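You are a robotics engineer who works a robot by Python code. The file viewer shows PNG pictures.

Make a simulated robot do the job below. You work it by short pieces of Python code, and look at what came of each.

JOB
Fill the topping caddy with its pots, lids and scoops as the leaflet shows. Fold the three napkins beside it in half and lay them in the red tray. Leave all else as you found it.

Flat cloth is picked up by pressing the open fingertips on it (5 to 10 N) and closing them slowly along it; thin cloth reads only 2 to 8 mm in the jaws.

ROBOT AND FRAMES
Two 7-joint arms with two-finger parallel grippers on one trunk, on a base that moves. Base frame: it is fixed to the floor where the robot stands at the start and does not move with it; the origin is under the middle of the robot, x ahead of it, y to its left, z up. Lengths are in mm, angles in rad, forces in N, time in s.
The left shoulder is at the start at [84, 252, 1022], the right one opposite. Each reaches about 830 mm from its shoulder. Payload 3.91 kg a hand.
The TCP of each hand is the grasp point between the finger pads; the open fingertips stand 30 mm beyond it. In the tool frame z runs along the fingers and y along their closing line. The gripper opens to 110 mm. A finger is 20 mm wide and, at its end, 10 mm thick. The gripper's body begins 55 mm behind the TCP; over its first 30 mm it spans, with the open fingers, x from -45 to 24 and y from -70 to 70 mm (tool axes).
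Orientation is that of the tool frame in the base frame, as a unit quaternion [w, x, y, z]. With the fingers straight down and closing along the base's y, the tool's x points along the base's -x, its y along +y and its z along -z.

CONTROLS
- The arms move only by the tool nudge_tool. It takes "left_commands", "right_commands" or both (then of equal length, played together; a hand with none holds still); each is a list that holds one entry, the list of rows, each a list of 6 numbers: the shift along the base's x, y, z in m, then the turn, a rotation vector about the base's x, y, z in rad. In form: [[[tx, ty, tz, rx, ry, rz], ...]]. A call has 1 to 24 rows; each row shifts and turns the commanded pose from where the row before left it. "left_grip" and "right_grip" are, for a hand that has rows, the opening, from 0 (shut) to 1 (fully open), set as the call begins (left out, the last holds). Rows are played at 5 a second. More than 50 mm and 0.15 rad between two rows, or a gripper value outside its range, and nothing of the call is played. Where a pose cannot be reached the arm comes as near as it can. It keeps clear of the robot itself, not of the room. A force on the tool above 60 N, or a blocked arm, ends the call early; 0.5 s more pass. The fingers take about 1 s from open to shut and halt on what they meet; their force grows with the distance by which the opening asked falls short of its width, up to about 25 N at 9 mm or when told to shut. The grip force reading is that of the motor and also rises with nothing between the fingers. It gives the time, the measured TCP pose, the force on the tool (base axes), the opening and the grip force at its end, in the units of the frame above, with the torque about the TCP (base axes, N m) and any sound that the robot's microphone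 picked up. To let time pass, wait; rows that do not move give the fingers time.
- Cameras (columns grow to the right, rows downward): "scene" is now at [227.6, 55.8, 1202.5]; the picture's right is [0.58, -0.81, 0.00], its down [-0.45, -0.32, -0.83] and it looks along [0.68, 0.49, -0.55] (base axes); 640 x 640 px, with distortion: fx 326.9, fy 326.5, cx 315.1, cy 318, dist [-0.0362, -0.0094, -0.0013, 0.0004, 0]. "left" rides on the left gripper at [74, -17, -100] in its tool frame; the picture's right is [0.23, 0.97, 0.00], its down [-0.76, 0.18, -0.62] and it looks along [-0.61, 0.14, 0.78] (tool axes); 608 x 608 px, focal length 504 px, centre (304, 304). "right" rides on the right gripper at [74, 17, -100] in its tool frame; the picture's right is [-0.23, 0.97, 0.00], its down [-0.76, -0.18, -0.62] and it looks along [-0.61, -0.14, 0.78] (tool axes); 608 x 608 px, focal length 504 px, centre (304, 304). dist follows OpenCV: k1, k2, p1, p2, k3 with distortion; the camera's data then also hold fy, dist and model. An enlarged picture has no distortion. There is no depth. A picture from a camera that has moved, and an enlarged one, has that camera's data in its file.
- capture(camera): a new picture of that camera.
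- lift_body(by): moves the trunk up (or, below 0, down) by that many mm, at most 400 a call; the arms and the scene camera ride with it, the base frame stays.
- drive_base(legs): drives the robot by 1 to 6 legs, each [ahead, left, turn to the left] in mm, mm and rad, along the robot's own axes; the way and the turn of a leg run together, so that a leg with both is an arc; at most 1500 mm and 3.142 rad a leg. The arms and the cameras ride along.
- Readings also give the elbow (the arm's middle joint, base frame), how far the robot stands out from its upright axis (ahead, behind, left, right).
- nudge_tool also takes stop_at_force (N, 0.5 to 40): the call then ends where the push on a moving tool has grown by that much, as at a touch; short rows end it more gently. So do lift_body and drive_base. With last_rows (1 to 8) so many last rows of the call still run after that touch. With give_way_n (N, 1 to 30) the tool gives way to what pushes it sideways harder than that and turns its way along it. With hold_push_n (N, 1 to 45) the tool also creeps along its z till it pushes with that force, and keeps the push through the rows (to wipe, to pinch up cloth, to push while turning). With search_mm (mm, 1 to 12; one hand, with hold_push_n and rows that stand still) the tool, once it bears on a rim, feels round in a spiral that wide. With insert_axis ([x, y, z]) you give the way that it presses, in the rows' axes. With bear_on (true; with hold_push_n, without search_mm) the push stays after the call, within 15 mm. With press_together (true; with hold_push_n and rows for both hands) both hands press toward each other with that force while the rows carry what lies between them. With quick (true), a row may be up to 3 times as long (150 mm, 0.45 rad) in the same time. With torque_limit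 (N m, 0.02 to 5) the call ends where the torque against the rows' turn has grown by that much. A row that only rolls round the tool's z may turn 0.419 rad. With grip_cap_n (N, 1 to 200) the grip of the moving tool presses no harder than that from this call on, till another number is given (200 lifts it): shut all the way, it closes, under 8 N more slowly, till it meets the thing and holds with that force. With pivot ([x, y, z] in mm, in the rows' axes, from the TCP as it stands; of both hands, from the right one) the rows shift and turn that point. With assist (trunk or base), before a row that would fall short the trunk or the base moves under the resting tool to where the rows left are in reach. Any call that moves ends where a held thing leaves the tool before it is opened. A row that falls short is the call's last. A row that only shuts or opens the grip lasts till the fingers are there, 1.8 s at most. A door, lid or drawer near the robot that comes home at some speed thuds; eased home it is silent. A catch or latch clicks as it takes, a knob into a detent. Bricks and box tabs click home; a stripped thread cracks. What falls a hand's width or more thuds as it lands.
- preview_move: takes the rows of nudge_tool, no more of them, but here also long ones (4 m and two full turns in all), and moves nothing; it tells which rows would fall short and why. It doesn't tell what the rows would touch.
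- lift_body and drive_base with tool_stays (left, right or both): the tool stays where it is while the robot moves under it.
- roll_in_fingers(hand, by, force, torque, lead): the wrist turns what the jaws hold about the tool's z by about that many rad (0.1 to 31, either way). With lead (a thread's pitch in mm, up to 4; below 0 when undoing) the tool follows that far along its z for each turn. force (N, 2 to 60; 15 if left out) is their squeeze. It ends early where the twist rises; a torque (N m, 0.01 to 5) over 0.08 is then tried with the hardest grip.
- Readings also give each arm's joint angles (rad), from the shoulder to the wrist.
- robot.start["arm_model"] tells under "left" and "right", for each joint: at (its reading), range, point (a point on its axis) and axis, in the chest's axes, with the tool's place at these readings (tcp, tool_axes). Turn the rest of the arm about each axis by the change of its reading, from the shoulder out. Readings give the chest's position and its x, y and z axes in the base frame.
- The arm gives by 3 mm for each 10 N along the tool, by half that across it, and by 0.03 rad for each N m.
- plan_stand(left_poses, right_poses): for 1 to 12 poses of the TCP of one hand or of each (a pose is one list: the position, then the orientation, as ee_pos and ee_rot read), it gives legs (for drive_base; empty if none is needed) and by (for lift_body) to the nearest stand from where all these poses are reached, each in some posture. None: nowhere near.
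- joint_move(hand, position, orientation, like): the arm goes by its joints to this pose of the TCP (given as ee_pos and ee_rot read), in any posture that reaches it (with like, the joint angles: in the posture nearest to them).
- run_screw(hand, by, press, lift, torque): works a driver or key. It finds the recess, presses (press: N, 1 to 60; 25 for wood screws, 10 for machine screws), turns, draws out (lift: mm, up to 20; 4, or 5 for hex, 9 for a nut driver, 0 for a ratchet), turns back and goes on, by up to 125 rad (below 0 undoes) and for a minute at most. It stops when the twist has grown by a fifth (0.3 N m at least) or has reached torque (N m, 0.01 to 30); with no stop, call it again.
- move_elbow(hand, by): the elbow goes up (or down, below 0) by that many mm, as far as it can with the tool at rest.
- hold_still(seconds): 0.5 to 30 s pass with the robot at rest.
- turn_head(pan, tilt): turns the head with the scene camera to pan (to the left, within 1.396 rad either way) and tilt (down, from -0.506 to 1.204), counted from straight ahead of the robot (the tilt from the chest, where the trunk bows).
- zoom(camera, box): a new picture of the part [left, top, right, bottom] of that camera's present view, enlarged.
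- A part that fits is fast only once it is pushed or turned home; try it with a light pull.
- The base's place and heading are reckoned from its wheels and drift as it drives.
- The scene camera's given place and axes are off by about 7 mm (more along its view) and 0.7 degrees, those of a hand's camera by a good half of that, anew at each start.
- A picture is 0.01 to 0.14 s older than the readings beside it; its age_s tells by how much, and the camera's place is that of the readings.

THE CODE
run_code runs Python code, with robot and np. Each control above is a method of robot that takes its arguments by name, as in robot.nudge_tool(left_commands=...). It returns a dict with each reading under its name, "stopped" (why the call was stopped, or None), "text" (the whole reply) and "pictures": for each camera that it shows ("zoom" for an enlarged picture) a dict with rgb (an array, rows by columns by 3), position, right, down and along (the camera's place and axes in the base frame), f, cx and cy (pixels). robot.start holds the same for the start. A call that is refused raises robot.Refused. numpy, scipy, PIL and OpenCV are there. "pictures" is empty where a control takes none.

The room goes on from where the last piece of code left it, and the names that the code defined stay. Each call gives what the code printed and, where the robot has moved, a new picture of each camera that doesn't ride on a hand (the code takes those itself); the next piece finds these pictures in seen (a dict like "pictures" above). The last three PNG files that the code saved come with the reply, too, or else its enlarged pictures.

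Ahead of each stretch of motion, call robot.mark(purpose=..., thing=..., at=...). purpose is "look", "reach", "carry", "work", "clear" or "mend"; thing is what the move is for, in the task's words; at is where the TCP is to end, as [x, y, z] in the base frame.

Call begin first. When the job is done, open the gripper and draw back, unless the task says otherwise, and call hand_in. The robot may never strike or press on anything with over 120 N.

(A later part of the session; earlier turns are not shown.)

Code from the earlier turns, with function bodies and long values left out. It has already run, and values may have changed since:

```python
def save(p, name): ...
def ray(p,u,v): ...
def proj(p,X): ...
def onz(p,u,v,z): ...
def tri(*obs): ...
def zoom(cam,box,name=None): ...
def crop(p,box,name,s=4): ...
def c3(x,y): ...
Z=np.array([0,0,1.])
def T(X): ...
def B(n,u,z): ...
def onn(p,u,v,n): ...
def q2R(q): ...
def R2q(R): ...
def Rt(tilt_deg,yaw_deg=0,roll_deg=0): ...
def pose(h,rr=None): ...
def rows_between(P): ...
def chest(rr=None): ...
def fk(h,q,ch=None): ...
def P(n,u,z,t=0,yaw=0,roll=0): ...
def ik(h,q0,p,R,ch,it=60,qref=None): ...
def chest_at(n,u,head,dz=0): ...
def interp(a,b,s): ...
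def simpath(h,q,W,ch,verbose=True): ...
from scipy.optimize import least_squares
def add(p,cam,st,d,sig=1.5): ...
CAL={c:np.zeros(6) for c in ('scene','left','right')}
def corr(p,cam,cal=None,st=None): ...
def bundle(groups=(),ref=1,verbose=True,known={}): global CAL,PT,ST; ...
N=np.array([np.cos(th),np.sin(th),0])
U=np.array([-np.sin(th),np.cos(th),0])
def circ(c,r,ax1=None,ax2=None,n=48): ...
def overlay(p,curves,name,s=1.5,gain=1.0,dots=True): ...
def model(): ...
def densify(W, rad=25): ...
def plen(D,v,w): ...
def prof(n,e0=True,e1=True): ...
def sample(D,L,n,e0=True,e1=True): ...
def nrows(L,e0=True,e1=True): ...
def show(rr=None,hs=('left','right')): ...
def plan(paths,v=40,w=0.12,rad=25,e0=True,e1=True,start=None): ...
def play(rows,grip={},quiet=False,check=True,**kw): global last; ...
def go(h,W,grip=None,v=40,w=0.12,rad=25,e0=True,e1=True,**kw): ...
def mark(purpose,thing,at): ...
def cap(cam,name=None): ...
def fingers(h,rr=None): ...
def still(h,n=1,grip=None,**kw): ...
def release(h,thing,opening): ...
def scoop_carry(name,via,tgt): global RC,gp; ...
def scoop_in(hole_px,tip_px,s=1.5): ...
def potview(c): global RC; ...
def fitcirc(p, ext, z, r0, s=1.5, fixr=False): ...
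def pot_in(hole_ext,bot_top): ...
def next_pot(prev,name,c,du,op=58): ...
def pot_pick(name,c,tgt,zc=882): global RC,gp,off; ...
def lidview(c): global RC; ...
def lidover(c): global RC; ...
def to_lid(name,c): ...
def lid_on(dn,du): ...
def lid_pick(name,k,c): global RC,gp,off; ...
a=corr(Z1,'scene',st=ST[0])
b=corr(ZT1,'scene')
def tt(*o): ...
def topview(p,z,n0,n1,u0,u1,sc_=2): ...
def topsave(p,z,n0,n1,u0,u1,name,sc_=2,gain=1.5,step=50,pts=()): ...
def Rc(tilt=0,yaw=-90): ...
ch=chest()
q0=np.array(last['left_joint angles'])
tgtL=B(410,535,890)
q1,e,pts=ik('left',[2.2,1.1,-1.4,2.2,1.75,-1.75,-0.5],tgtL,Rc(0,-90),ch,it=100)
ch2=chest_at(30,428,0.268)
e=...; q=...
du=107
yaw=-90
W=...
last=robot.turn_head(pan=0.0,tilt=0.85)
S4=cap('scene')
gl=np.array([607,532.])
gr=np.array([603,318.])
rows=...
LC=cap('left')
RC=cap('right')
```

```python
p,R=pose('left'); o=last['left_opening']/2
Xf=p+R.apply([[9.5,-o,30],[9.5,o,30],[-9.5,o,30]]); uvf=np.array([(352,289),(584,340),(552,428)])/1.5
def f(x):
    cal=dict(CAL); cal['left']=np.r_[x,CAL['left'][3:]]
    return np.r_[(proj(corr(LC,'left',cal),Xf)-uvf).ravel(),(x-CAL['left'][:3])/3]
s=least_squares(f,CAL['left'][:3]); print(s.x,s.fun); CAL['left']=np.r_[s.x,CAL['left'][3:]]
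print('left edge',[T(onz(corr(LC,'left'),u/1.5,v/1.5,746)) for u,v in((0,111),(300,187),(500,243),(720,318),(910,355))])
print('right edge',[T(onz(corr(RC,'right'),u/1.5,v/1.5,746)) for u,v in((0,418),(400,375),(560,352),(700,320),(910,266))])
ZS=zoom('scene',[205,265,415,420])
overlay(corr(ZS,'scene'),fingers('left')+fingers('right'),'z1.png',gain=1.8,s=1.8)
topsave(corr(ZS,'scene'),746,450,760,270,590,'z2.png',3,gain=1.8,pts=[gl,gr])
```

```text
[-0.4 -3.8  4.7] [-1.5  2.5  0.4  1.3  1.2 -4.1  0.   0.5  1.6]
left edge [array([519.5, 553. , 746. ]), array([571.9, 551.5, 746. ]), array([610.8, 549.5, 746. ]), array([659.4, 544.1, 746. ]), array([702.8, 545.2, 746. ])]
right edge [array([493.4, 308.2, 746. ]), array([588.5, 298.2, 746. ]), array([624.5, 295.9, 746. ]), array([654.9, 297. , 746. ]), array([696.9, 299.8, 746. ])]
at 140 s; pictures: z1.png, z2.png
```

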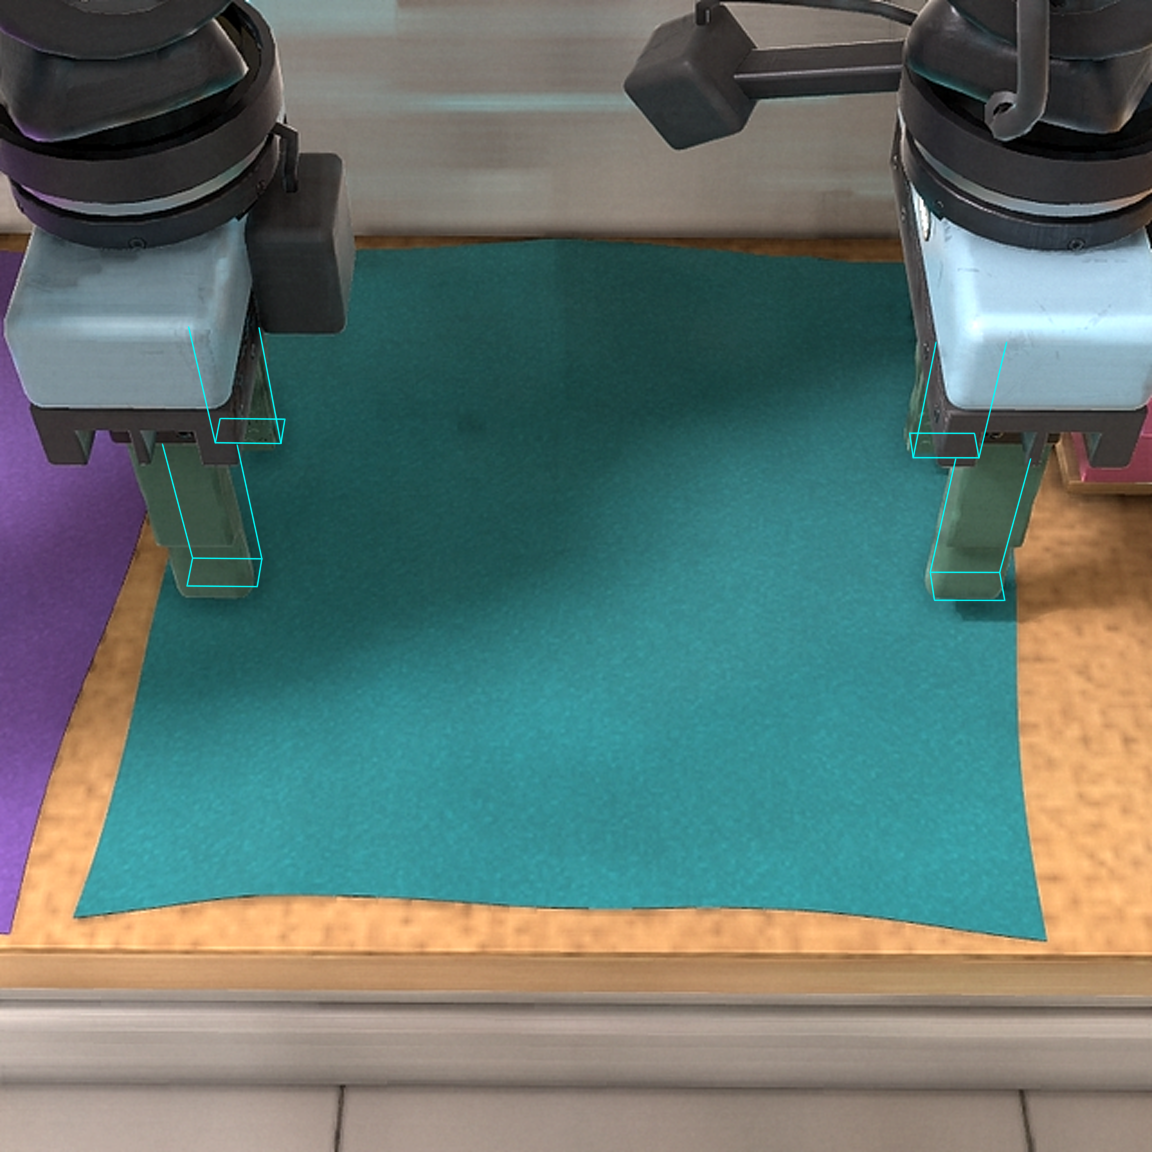

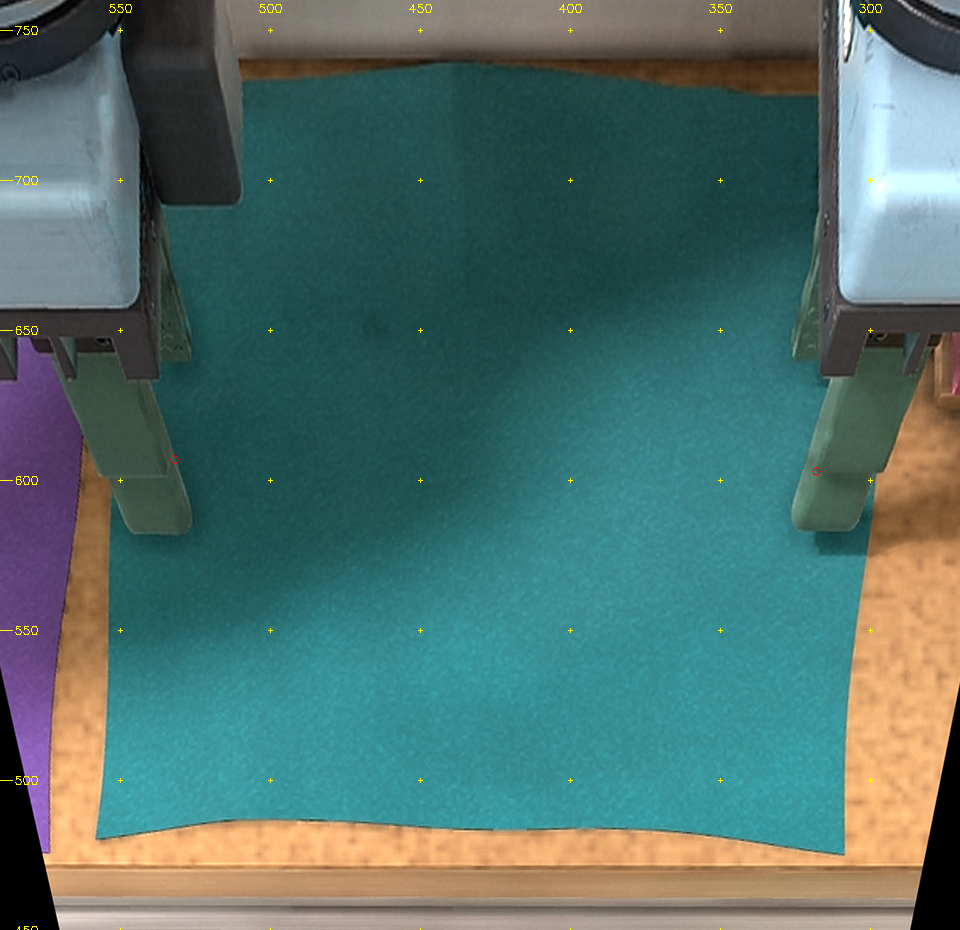

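```python
def dv(n=0,u=0,z=0): return list(map(float,B(n,u,z)/1000))+[0.,0.,0.]
mark('work','teal napkin',B(*gr,775))
play({'left':[dv(2,0,-5),dv(0,0,-3)]+[dv()]*6,'right':[dv(0,0,-5),dv(0,0,-3)]+[dv()]*6},check=False,hold_push_n=7)
LC=cap('left','z1.png'); RC=cap('right','z2.png')
```

```text
left nuz [608.8 531.6 778.3] toolz [-0.002, 0.006, -1.0] tooly [1.0, -0.001, -0.002] F [-1.1  0.7  7.7] open 44.4 gf 0.4 q [2.009, 0.41, -1.497, 1.443, 1.421, -1.567, -0.543] elb [426.3 777.7 975.1]
right nuz [602.9 317.7 776.5] toolz [-0.005, -0.006, -1.0] tooly [1.0, 0.0, -0.005] F [-0.1 -1.3  6.2] open 43.5 gf 0.1 q [2.005, 0.4, -1.501, 1.456, -1.721, 1.566, -0.52] elb [426.1  67.5 974. ]
   {'stopped': None, 'time_s': 142.0, "left joints allow a turn about the tool's z of": [2.443, -3.665], "right joints allow a turn about the tool's z of": [3.491, -2.443]}
at 142 s; pictures: scene, z1.png, z2.png
```

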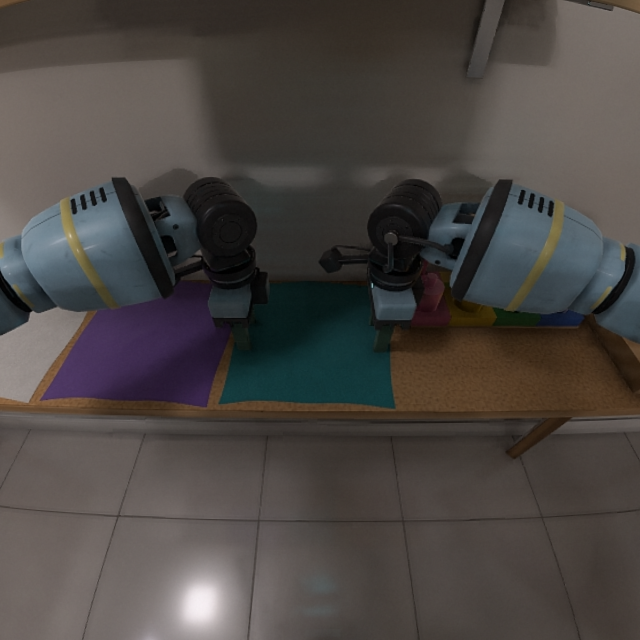

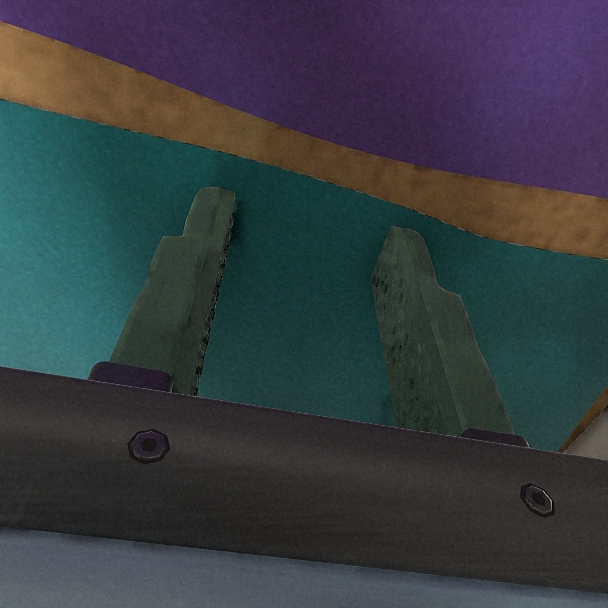

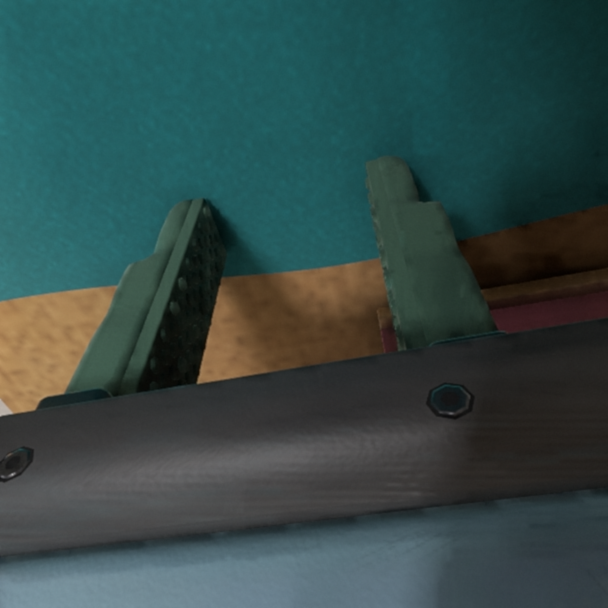

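```python
play({'left':[dv()]*8,'right':[dv()]*8},{'left':0,'right':0},check=False,hold_push_n=7,grip_cap_n=7.5)
LC=cap('left','z1.png'); RC=cap('right','z2.png'); ZS=zoom('scene',[205,265,415,420]); overlay(ZS,[],'z3.png',gain=1.8)
```

```text
left nuz [608.9 531.1 778.3] toolz [0.002, 0.001, -1.0] tooly [1.0, -0.001, 0.002] F [-1.3  0.7  7.6] open 2.3 gf 7.8 q [2.004, 0.412, -1.492, 1.445, 1.417, -1.564, -0.543] elb [425.3 779.3 973.9]
right nuz [602.8 317.9 776.5] toolz [0.003, -0.0, -1.0] tooly [1.0, 0.0, 0.003] F [ 0.2 -0.4  6.4] open 2.3 gf 11.0 q [2.004, 0.403, -1.499, 1.464, -1.724, 1.56, -0.517] elb [425.6  65.8 974. ]
   {'stopped': None, 'time_s': 146.8, "left joints allow a turn about the tool's z of": [2.443, -3.665], "right joints allow a turn about the tool's z of": [3.491, -2.443]}
at 147 s; pictures: scene, z1.png, z2.png, z3.png
```

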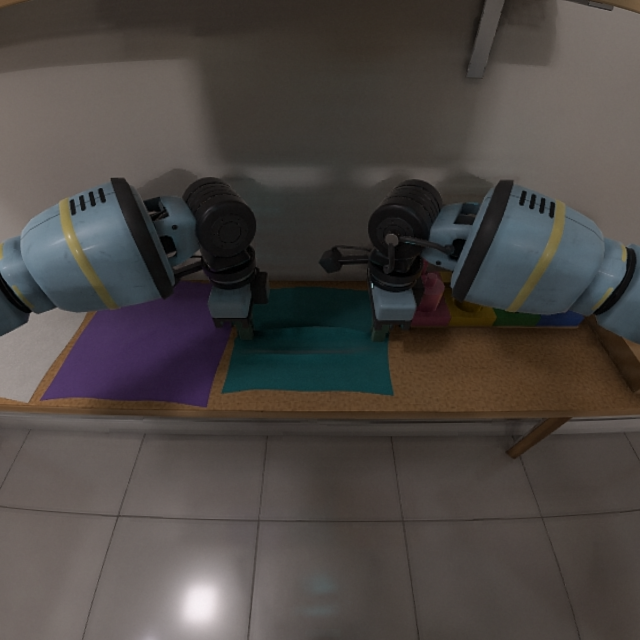

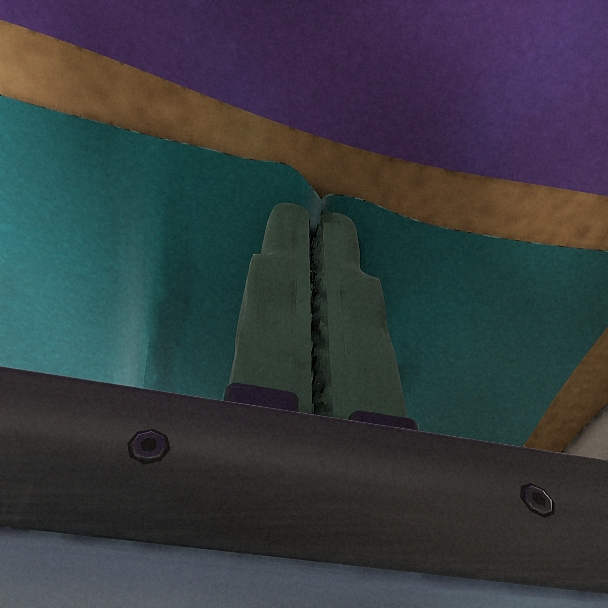

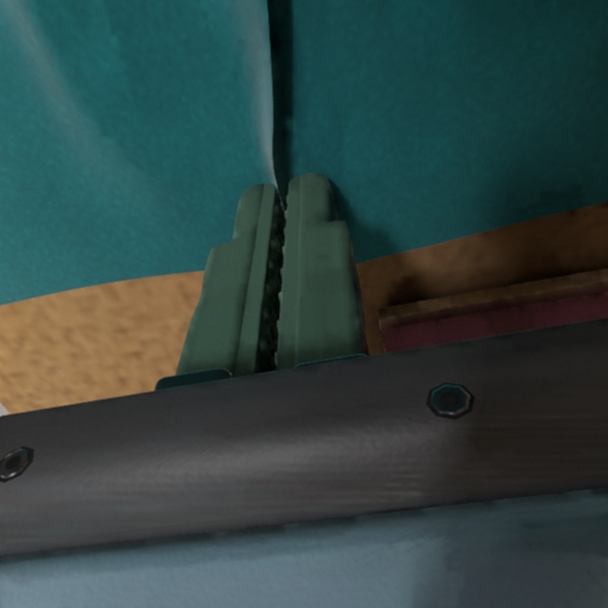

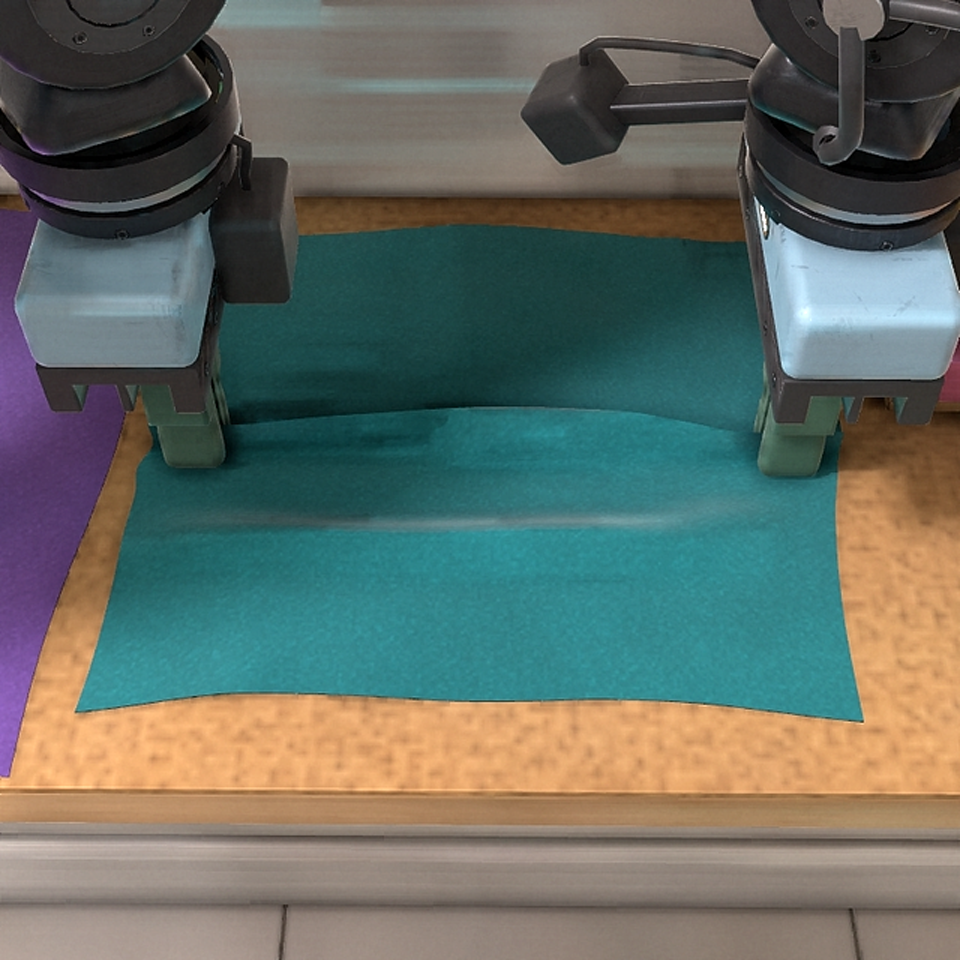

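```python
def both(WL,v=30,w=0.1,rad=25,grip={},**kw):
    return play(plan({'left':WL[0],'right':WL[1]},v=v,w=w,rad=rad),grip,**kw)
pl=T(pose('left')[0]); pr=T(pose('right')[0])
HALF=(pl[1]-pr[1])/2; UC=(pl[1]+pr[1])/2; DZ=1.8; DN=3.0   # left hand reads this much higher / farther than the right at the same place
def pair(n,uc,z,tilt=0,half=None,dn=0):
    half=half or HALF
    return (B(n+DN+dn,uc+half,z+DZ),Rc(tilt)),(B(n-dn,uc-half,z),Rc(tilt))
def gop(lst,**kw): return both(([a for a,b in lst],[b for a,b in lst]),**kw)
mark('work','teal napkin',B(595,318,870))
gop([pair(603,UC,830,0,dn=1),pair(590,UC,874,8)],v=22,rad=15,grip={'left':0,'right':0},grip_cap_n=20)
LC=cap('left','z1.png'); RC=cap('right','z2.png'); ZS=zoom('scene',[195,225,425,430]); overlay(ZS,[],'z3.png',gain=1.8)
```

```text
left nuz [592.3 531.7 871.6] toolz [0.135, 0.0, -0.991] tooly [0.991, -0.001, 0.135] F [-0.5 -0.2  0.2] open 2.0 gf 24.8 q [2.143, 0.482, -1.424, 1.66, 1.431, -1.651, -0.41] elb [ 421.2  800.9 1019. ]
right nuz [590.6 317.9 871.1] toolz [0.131, -0.001, -0.991] tooly [0.991, 0.001, 0.131] F [-0.3 -0.6  0. ] open 2.0 gf 24.9 q [2.142, 0.464, -1.426, 1.653, -1.71, 1.655, -0.4] elb [ 423.5   46.5 1018.8]
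   {'stopped': None, 'time_s': 148.6, "left joints allow a turn about the tool's z of": [2.443, -3.491], "right joints allow a turn about the tool's z of": [3.491, -2.618]}
at 149 s; pictures: scene, z1.png, z2.png, z3.png
```

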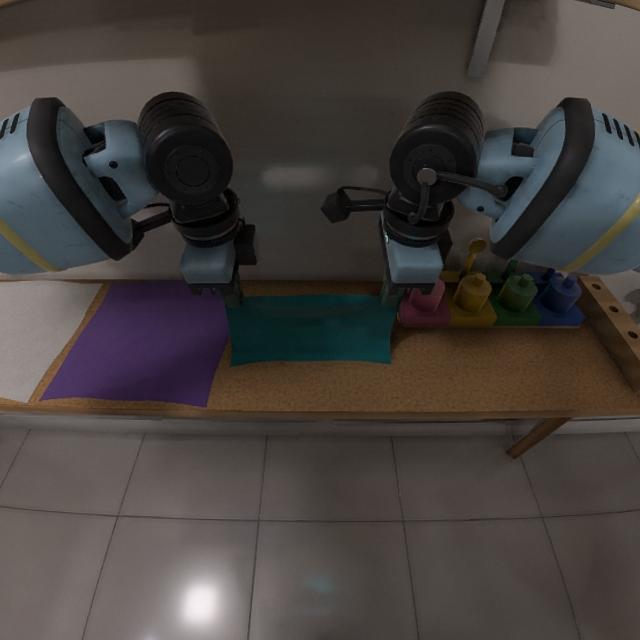

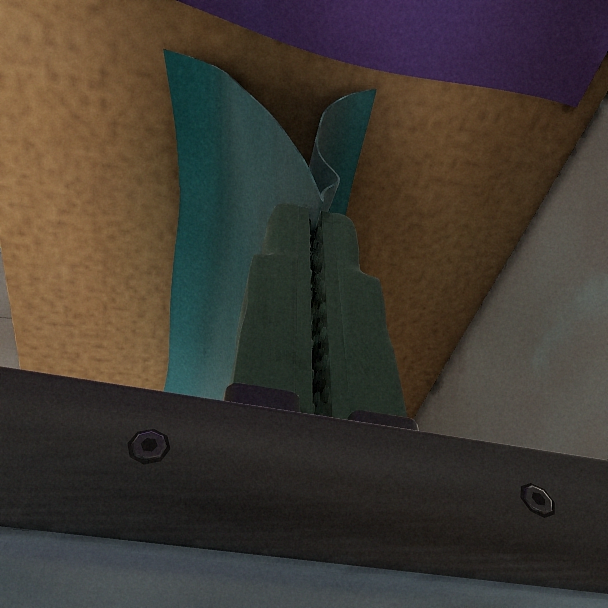

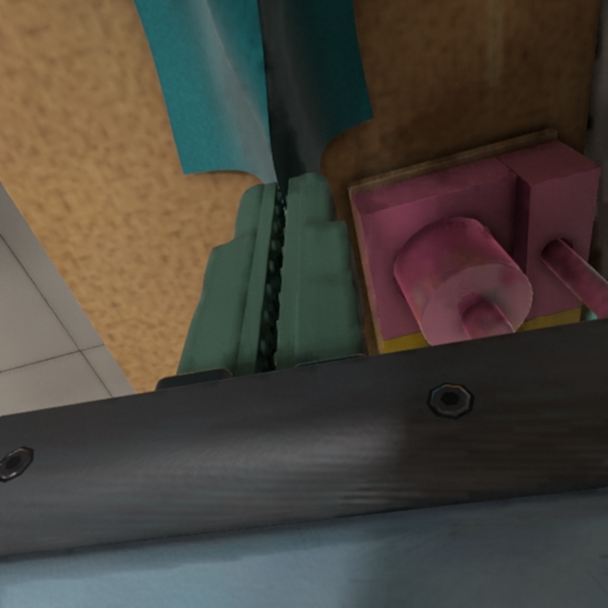

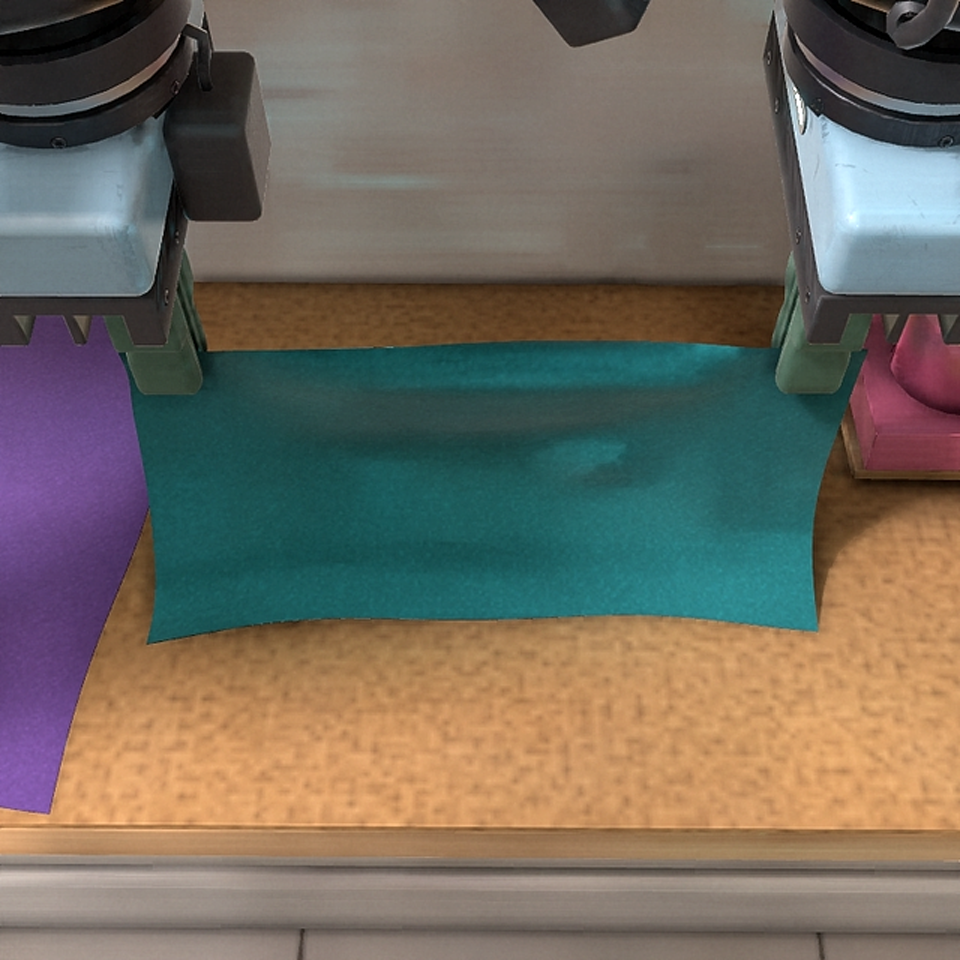

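```python
mark('carry','teal napkin',B(590,730,1250))
gop([pair(560,UC,897,14,dn=1),pair(432,UC,925,22)],v=28,rad=20)
LC=cap('left','z1.png')
last=robot.lift_body(by=230)
show(); print(last['chest position'],last['chest axes'],last['trunk travel left (down, up)'],T(last['chest position']))
last=robot.turn_head(pan=0.6,tilt=1.0*0+0.9)
print(last['head pan, tilt'])
S5=cap('scene'); print(T(S5['position']),T(S5['along']).round(2).tolist())
```

```text
left nuz [436.  531.1 926.8] toolz [0.373, 0.0, -0.928] tooly [0.928, 0.001, 0.373] F [-0.3 -0.4 -0.4] open 2.0 gf 25.0 q [2.313, 0.597, -1.41, 2.361, 1.445, -1.728, 0.168] elb [ 400.8  835.7 1070. ]
right nuz [431.5 317.6 924.3] toolz [0.378, -0.001, -0.926] tooly [0.926, -0.0, 0.378] F [-0.  -0.1  0. ] open 2.0 gf 25.6 q [2.314, 0.572, -1.419, 2.367, -1.703, 1.728, 0.197] elb [ 403.9   13.5 1070.9]
   {'stopped': None, 'time_s': 151.1, "left joints allow a turn about the tool's z of": [3.142, -2.793], "right joints allow a turn about the tool's z of": [2.793, -3.142]}
left nuz [ 436.6  531.4 1155.3] toolz [0.373, 0.003, -0.928] tooly [0.928, 0.0, 0.373] F [-0.4 -1.1  0.1] open 2.0 gf 26.0 q [1.665, 0.572, -1.311, 2.108, 1.29, -1.77, -0.108] elb [ 327.1  828.9 1261.1]
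right nuz [ 433.1  317.7 1152.4] toolz [0.373, -0.004, -0.928] tooly [0.928, 0.001, 0.373] F [-0.3 -0.3  0.4] open 2.0 gf 24.6 q [1.703, 0.56, -1.361, 2.11, -1.836, 1.735, -0.079] elb [ 328.2   16.6 1271.1]
   {'stopped': None, 'time_s': 155.2}
[-99.4, 409.5, 1262.7] [[0.9576, 0.2621, -0.1198], [-0.264, 0.9645, 0.0], [0.1155, 0.0317, 0.9928]] [-514.0, 0.0] [  12.6  421.2 1262.7]
[0.599, 0.901]
[ 103.9  466.7 1430.7] [0.51, 0.35, -0.78]
at 157 s; pictures: scene, z1.png
```

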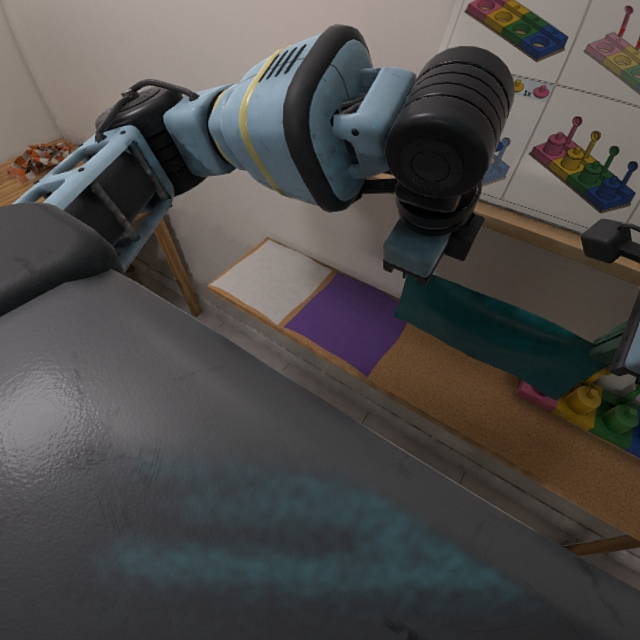

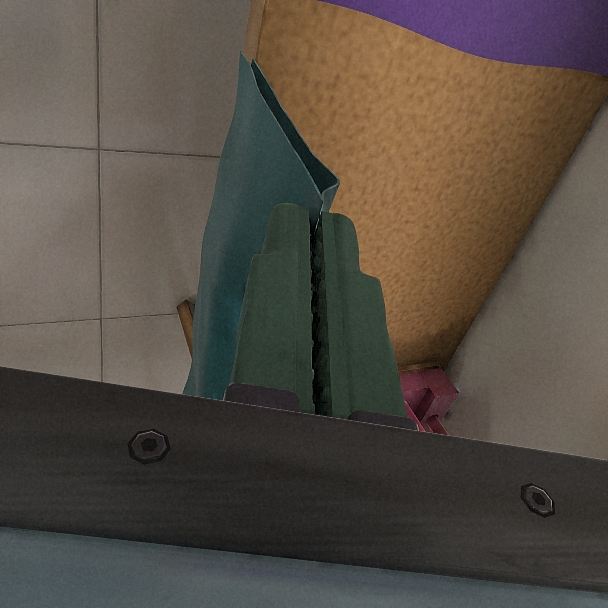

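```python
gop([pair(432,UC,1368,28)],v=36)
S5=cap('scene'); ZT3=zoom('scene',[230,90,470,330],'z1.png'); LC=cap('left','z2.png')
```

```text
left nuz [ 434.8  530.9 1370.3] toolz [0.467, -0.0, -0.884] tooly [0.884, 0.001, 0.467] F [-0.4 -0.4  0. ] open 2.0 gf 24.9 q [2.272, 0.522, -1.398, 1.806, 1.709, -1.765, -0.264] elb [ 281.5  813.6 1432.2]
right nuz [ 431.2  318.1 1368.5] toolz [0.472, 0.004, -0.881] tooly [0.881, -0.003, 0.472] F [-0.4 -0.5  0.2] open 2.0 gf 25.0 q [2.258, 0.51, -1.379, 1.82, -1.443, 1.772, -0.237] elb [ 285.    32.8 1430. ]
   {'stopped': None, 'time_s': 159.0, "left joints allow a turn about the tool's z of": [2.618, -3.316], "right joints allow a turn about the tool's z of": [3.316, -2.618]}
at 160 s; pictures: scene, z1.png, z2.png
```

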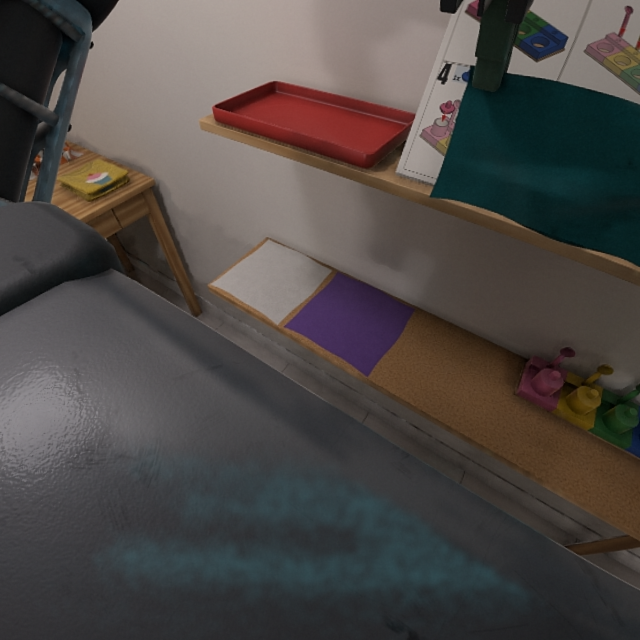

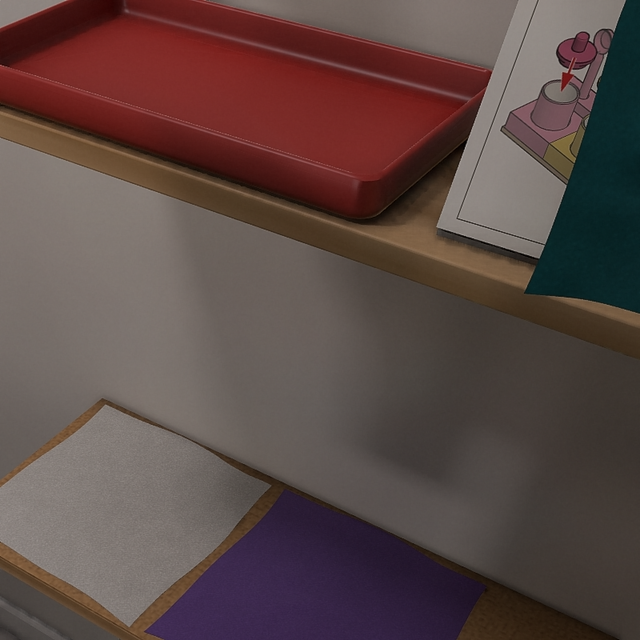

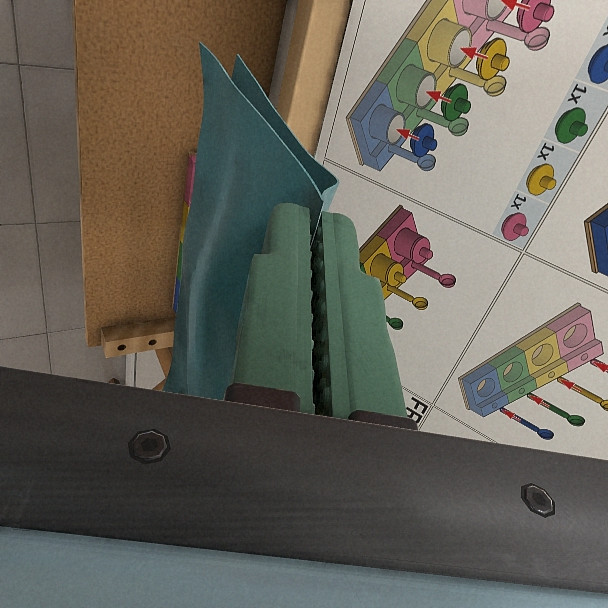

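```python
ZT4=zoom('scene',[195,30,445,220],'z1.png'); c5=corr(ZT3,'scene'); s5=corr(S5,'scene')
print('cam',T(s5['position']))
print('tray NF top',tt((c5,368,181),(b,395,228)),'bottom',tt((c5,365,221),(b,392,301)))
print('leaflet BL',tt((c5,438,228),(b,506,295)))
print('tray far back',tt((s5,275,82),(b,255,196)))
print('tray far front',tt((s5,214,107),(a,155,277)),'shelf far',tt((s5,200,122),(a,115,323)))
print('desk', T(onz(s5,155,179,750)),T(onz(s5,80,222,750)),T(onz(s5,195,314,0)))
topsave(corr(ZT4,'scene'),1210,480,780,580,1060,'z2.png',2,gain=1.3)
topsave(s5,746,440,770,200,1120,'z3.png',1.2,gain=1.5)
```

```text
cam [ 108.8  473.6 1420.1]
tray NF top (array([ 529.8,  669. , 1209.1]), array([0.2, 0.2])) bottom (array([ 527.5,  667.3, 1187.9]), array([1.3, 1.3]))
leaflet BL (array([ 538.5,  628.9, 1191.3]), array([0.7, 0.7]))
tray far back (array([ 698.4,  974. , 1210.7]), array([0.8, 0.8]))
tray far front (array([ 529.7,  973.3, 1210.6]), array([1.7, 1.7])) shelf far (array([ 521.4, 1007.9, 1184.2]), array([0.9, 0.9]))
desk [ 772.3 1704.7  750. ] [ 434.6 1691.2  750. ] [ 682.9 1673.6    0. ]
at 160 s; pictures: z1.png, z2.png, z3.png
```

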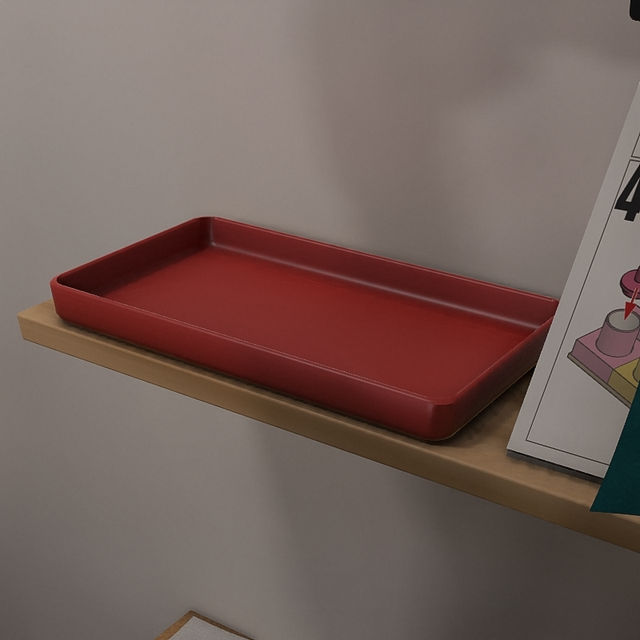

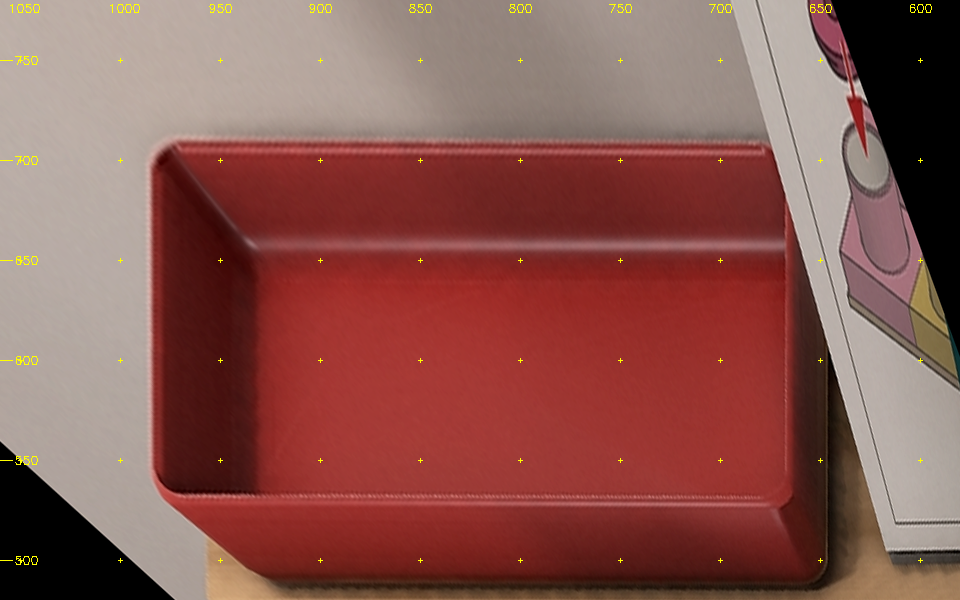

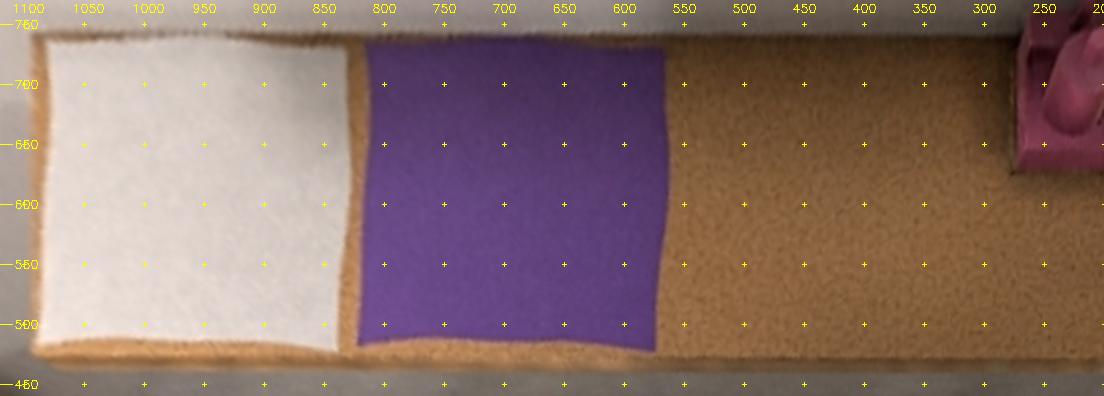

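```python
def chest_h(n,u,z):
    s=(z-1033.3)/(1262.7-1033.3); tl=0.603+(0.12-0.603)*s; dn=67.2+(-16.6-67.2)*s
    x=N*np.cos(tl)-Z*np.sin(tl); zz=N*np.sin(tl)+Z*np.cos(tl)
    return B(n+dn,u,z),np.stack([x,U,zz],1)
def simboth(lst,ch,q0=None):
    out={}
    for i,h in enumerate(('left','right')):
        q=np.array((q0 or {}).get(h,last[h+'_joint angles'])); p,R,_,_=fk(h,q,ch); print(h)
        out[h]=simpath(h,q,[(p,R)]+[x[i] for x in lst],ch)
    return out
BN=105
print('tray'); qq=simboth([pair(520,824,1368,28),pair(686,824,1355,28),pair(686,824,1316,28),pair(557,824,1226,36),pair(440,824,1290,25)],chest_h(BN,824,1262))
print('table'); simboth([pair(440,824,1100,15),pair(440,800,900,10),pair(606,692,776,0),pair(590,692,875,8),pair(440,824,925,15),pair(440,824,1150,15),pair(440,824,900,10),pair(606,958,776,0)],chest_h(BN,824,1150),qq);
```

```text
tray
left
[ 523.   930.6 1369.8] err 0.0 [ 2.27  0.5  -1.4   1.77  1.69 -1.76 -0.29] elb [ 362.3 1210.9 1430. ] wr [ 433.8  930.6 1537.5]
[ 689.   930.6 1356.8] err 0.0 [ 2.14  0.27 -1.47  1.1   1.49 -1.63 -0.74] elb [ 404.1 1136.2 1403.2] wr [ 599.8  930.6 1524.5]
[ 689.   930.6 1317.8] err 0.0 [ 2.08  0.32 -1.49  1.21  1.46 -1.58 -0.68] elb [ 409.1 1151.3 1384.5] wr [ 599.8  930.6 1485.5]
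[ 560.   930.6 1227.8] err 0.0 [ 2.02  0.58 -1.55  2.03  1.28 -1.55 -0.12] elb [ 388.  1232.1 1355.1] wr [ 448.3  930.6 1381.5]
[ 443.   930.6 1291.8] err 0.0 [ 2.19  0.58 -1.38  2.15  1.74 -1.73  0.02] elb [ 364.4 1233.6 1405.5] wr [ 362.7  930.6 1463.9]
right
[ 520.   717.4 1368. ] err 0.0 [ 2.25  0.51 -1.39  1.79 -1.46  1.77 -0.27] elb [ 363.9  436.5 1427.1] wr [ 430.8  717.5 1535.8]
[ 686.   717.4 1355. ] err 0.0 [ 2.12  0.28 -1.45  1.13 -1.66  1.64 -0.73] elb [ 405.   509.1 1400.1] wr [ 596.8  717.4 1522.8]
[ 686.   717.4 1316. ] err 0.0 [ 2.07  0.32 -1.47  1.24 -1.69  1.59 -0.67] elb [ 409.9  494.4 1381.1] wr [ 596.8  717.5 1483.8]
[ 557.   717.4 1226. ] err 0.0 [ 2.    0.58 -1.53  2.04 -1.87  1.57 -0.11] elb [ 389.6  415.5 1349.7] wr [ 445.3  717.5 1379.8]
[ 440.   717.4 1290. ] err 0.0 [ 2.17  0.58 -1.36  2.16 -1.41  1.74  0.03] elb [ 366.9  415.  1401.7] wr [ 359.7  717.5 1462.2]
table
left
[ 443.   930.6 1101.8] err 0.0 [ 2.23  0.58 -1.35  2.29  1.76 -1.73  0.16] elb [ 427.  1233.8 1238.2] wr [ 393.8  930.6 1285.3]
[443.  906.6 901.8] err 0.0 [ 1.85  0.51 -1.69  2.3   1.24 -1.54  0.24] elb [ 452.6 1211.2 1114.9] wr [ 410.   906.6 1088.9]
[609.  798.6 777.8] err 0.0 [ 1.65  0.05 -1.71  1.18  1.36 -1.33 -0.39] elb [ 468.  1061.5 1047. ] wr [609.  798.6 967.8]
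[593.  798.6 876.8] err 0.0 [ 1.82  0.14 -1.67  1.51  1.33 -1.43 -0.17] elb [ 479.7 1092.2 1103.4] wr [ 566.5  798.6 1064.9]
[443.  930.6 926.8] err 0.0 [ 1.92  0.58 -1.69  2.41  1.22 -1.56  0.27] elb [ 442.5 1234.3 1135.8] wr [ 393.8  930.6 1110.3]
[ 443.   930.6 1151.8] err 0.0 [ 2.35  0.57 -1.31  2.2   1.89 -1.77  0.11] elb [ 415.5 1231.4 1269.9] wr [ 393.8  930.6 1335.3]
[443.  930.6 901.8] err 0.0 [ 1.85  0.59 -1.69  2.35  1.24 -1.53  0.2 ] elb [ 440.1 1236.6 1116.1] wr [ 410.   930.6 1088.9]
[ 609.  1064.6  777.8] err 0.0 [ 1.7   0.72 -1.77  1.58  1.38 -1.23 -0.66] elb [ 409.2 1273.6 1075.8] wr [ 609.  1064.6  967.8]
right
[ 440.   717.4 1100. ] err 0.0 [ 2.22  0.58 -1.33  2.3  -1.38  1.74  0.18] elb [ 429.2  415.4 1233.5] wr [ 390.9  717.5 1283.6]
[440.  693.4 900. ] err 0.0 [ 1.8   0.68 -1.66  2.39 -1.93  1.56  0.15] elb [ 423.2  385.9 1105.4] wr [ 407.   693.5 1087.1]
[606.  585.4 776. ] err 0.0 [ 1.66  0.73 -1.72  1.59 -1.79  1.25 -0.66] elb [ 406.2  373.4 1067.7] wr [606.  585.5 966. ]
[590.  585.4 875. ] err 0.0 [ 1.81  0.86 -1.67  1.89 -1.83  1.35 -0.5 ] elb [ 385.3  338.5 1112.5] wr [ 563.6  585.5 1063.2]
[440.  717.4 925. ] err 0.0 [ 1.86  0.58 -1.64  2.41 -1.94  1.61  0.26] elb [ 441.5  413.3 1120.7] wr [ 390.8  717.5 1108.6]
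[ 440.   717.4 1150. ] err 0.0 [ 2.31  0.56 -1.27  2.21 -1.27  1.79  0.13] elb [ 420.4  418.8 1261.8] wr [ 390.9  717.5 1333.6]
[440.  717.4 900. ] err 0.0 [ 1.79  0.59 -1.64  2.35 -1.93  1.58  0.2 ] elb [ 437.7  410.7 1099.9] wr [ 407.   717.5 1087.1]
[606.  851.4 776. ] err 0.0 [ 1.62  0.05 -1.66  1.18 -1.83  1.36 -0.39] elb [ 465.1  586.5 1037.8] wr [606.  851.5 966. ]
at 160 s; pictures: none, as the robot has not moved
```

```python
def shelf_clear(pts):
    # distance of upper arm, forearm and wrist axis from the shelf slab (seen along u)
    a,b_,c=T(pts[1]),T(pts[3]),T(pts[5]); best=1e9
    for p0,p1 in((a,b_),(b_,c)):
        for s in np.linspace(0,1,21):
            x=p0+(p1-p0)*s; dn=max(518-x[0],0); dz=max(1163-x[2],x[2]-1187,0); best=min(best,np.hypot(dn,dz))
    return best
def simboth(lst,ch,q0=None,hs=('left','right')):
    out={}
    for h in hs:
        i=0 if h=='left' else 1
        q=np.array((q0 or {}).get(h,last[h+'_joint angles'])); p,R,_,_=fk(h,q,ch); print(h)
        W=[(p,R)]+[x[i] for x in lst]
        for a,b_ in zip(W[:-1],W[1:]):
            cl=1e9
            for s in np.linspace(0,1,9)[1:]:
                q,e,pts=ik(h,q,*interp(a,b_,s),ch); cl=min(cl,shelf_clear(pts))
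            print(T(b_[0]),'err %.1f'%e,np.array2string(q,precision=2),'elb',T(pts[3]),'wr',T(pts[5]),'clear %.0f'%cl)
        out[h]=q
    return out
for BN,zc in ((95,1262),(85,1210)):
    print('==',BN,zc)
    simboth([pair(520,824,1368,28),pair(686,824,1355,28),pair(686,824,1316,28),pair(557,824,1226,36),pair(425,824,1290,25),pair(425,824,1100,10),pair(440,824,880,0),pair(606,824,800,0),pair(606,824,776,0),pair(590,824,875,8),pair(425,824,925,15),pair(425,824,1368,25)],chest_h(BN,824,zc),hs=('right',))
```

```text
== 95 1262
right
[ 520.   717.4 1368. ] err 0.0 [ 2.25  0.5  -1.39  1.75 -1.48  1.77 -0.3 ] elb [ 356.4  439.1 1425.3] wr [ 430.8  717.5 1535.8] clear 288
[ 686.   717.4 1355. ] err 0.0 [ 2.12  0.25 -1.46  1.06 -1.67  1.63 -0.77] elb [ 396.9  517.3 1399.6] wr [ 596.8  717.4 1522.8] clear 245
[ 686.   717.4 1316. ] err 0.0 [ 2.06  0.3  -1.48  1.18 -1.7   1.58 -0.7 ] elb [ 401.9  501.6 1380.5] wr [ 596.8  717.4 1483.8] clear 225
[ 557.   717.4 1226. ] err 0.0 [ 1.99  0.57 -1.53  2.01 -1.88  1.56 -0.14] elb [ 380.9  417.3 1348.6] wr [ 445.3  717.5 1379.8] clear 205
[ 425.   717.4 1290. ] err 0.0 [ 2.18  0.58 -1.35  2.18 -1.4   1.75  0.05] elb [ 356.1  414.8 1403. ] wr [ 344.7  717.5 1462.2] clear 217
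[ 425.   717.4 1100. ] err 0.0 [ 1.8   0.6  -1.58  2.26 -1.65  1.57  0.09] elb [ 388.6  408.9 1289.8] wr [ 392.   717.5 1287.1] clear 161
[440.  717.4 880. ] err 0.0 [ 1.41  0.53 -1.84  1.92 -1.95  1.28 -0.09] elb [ 386.9  429.9 1168.7] wr [ 440.   717.5 1070. ] clear 97
[606.  717.4 800. ] err 0.0 [ 1.3   0.21 -1.78  0.98 -1.75  1.12 -0.72] elb [ 402.5  530.5 1127.3] wr [606.  717.4 990. ] clear 90
[606.  717.4 776. ] err 0.0 [ 1.26  0.17 -1.78  0.89 -1.75  1.09 -0.77] elb [ 397.7  544.  1113.4] wr [606.  717.4 966. ] clear 96
[590.  717.4 875. ] err 0.0 [ 1.45  0.38 -1.81  1.42 -1.9   1.16 -0.42] elb [ 407.   476.  1174.6] wr [ 563.6  717.5 1063.2] clear 55
[425.  717.4 925. ] err 0.0 [ 1.49  0.56 -1.89  2.19 -2.23  1.38  0.19] elb [ 388.1  420.3 1190.6] wr [ 375.9  717.5 1108.6] clear 59
[ 425.   717.4 1368. ] err 0.0 [ 2.32  0.54 -1.31  1.98 -1.27  1.83 -0.07] elb [ 337.4  425.3 1441.3] wr [ 344.7  717.5 1540.2] clear 132
== 85 1210
right
[ 520.   717.4 1368. ] err 0.0 [ 2.45  0.45 -1.37  1.62 -1.41  1.83 -0.37] elb [ 352.   452.5 1398.8] wr [ 430.8  717.5 1535.8] clear 218
[ 686.   717.4 1355. ] err 0.0 [ 2.31  0.19 -1.41  0.91 -1.66  1.71 -0.85] elb [ 395.8  539.6 1370.5] wr [ 596.8  717.4 1522.8] clear 220
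[ 686.   717.4 1316. ] err 0.0 [ 2.24  0.25 -1.42  1.07 -1.68  1.67 -0.77] elb [ 403.5  517.7 1349.9] wr [ 596.8  717.4 1483.8] clear 199
[ 557.   717.4 1226. ] err 0.0 [ 2.16  0.55 -1.43  1.96 -1.79  1.65 -0.19] elb [ 385.1  422.  1314.3] wr [ 445.3  717.5 1379.8] clear 184
[ 425.   717.4 1290. ] err 0.0 [ 2.38  0.55 -1.3   2.07 -1.29  1.81 -0.  ] elb [ 351.9  421.3 1375.8] wr [ 344.7  717.5 1462.2] clear 191
[ 425.   717.4 1100. ] err 0.0 [ 1.97  0.59 -1.45  2.25 -1.51  1.66  0.09] elb [ 394.9  410.3 1257.4] wr [ 392.   717.5 1287.1] clear 142
[440.  717.4 880. ] err 0.0 [ 1.57  0.57 -1.75  2.04 -1.88  1.4  -0.06] elb [ 394.9  418.7 1132.6] wr [ 440.   717.5 1070. ] clear 97
[606.  717.4 800. ] err 0.0 [ 1.48  0.31 -1.72  1.2  -1.78  1.23 -0.62] elb [ 415.2  500.3 1098. ] wr [606.  717.5 990. ] clear 103
[606.  717.4 776. ] err 0.0 [ 1.44  0.28 -1.73  1.13 -1.79  1.19 -0.65] elb [ 412.4  508.8 1085.3] wr [606.  717.4 966. ] clear 109
[590.  717.4 875. ] err 0.0 [ 1.61  0.44 -1.72  1.55 -1.88  1.28 -0.39] elb [ 414.4  458.4 1139.9] wr [ 563.6  717.5 1063.2] clear 68
[425.  717.4 925. ] err 0.0 [ 1.65  0.58 -1.77  2.29 -2.11  1.49  0.19] elb [ 396.9  413.2 1155.6] wr [ 375.9  717.5 1108.6] clear 70
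[ 425.   717.4 1368. ] err 0.0 [ 2.54  0.51 -1.3   1.84 -1.19  1.88 -0.14] elb [ 327.6  435.5 1416.1] wr [ 344.7  717.5 1540.2] clear 119
at 160 s; pictures: none, as the robot has not moved
```

```python
last=robot.drive_base(legs=[[35,403,0]])
show(); print(T(np.r_[last['robot x, y, heading'][:2],0]),last['robot x, y, heading'])
last=robot.turn_head(pan=0.0,tilt=0.6)
S6=cap('scene'); s6=corr(S6,'scene')
topsave(s6,1210,480,780,580,1060,'z1.png',2,gain=1.3); topsave(s6,746,440,770,450,1150,'z2.png',1.4,gain=1.5); LC=cap('left','z3.png')
```

```text
left nuz [ 471.5  943.2 1370.2] toolz [0.466, -0.003, -0.885] tooly [0.885, 0.002, 0.466] F [-0.2 -0.1  0.3] open 2.0 gf 24.8 q [2.272, 0.522, -1.396, 1.808, 1.707, -1.766, -0.262] elb [ 317.8 1224.5 1432. ]
right nuz [ 467.8  730.4 1368.3] toolz [0.473, 0.004, -0.881] tooly [0.881, -0.001, 0.473] F [-0.4 -0.5  0. ] open 2.0 gf 25.2 q [2.258, 0.51, -1.379, 1.82, -1.443, 1.772, -0.237] elb [ 321.2  443.8 1429.9]
   {'stopped': None, 'time_s': 163.6}
[ 64.3 831.1   0. ] [-158.1, 818.4, 0.27]
at 166 s; pictures: scene, z1.png, z2.png, z3.png
```

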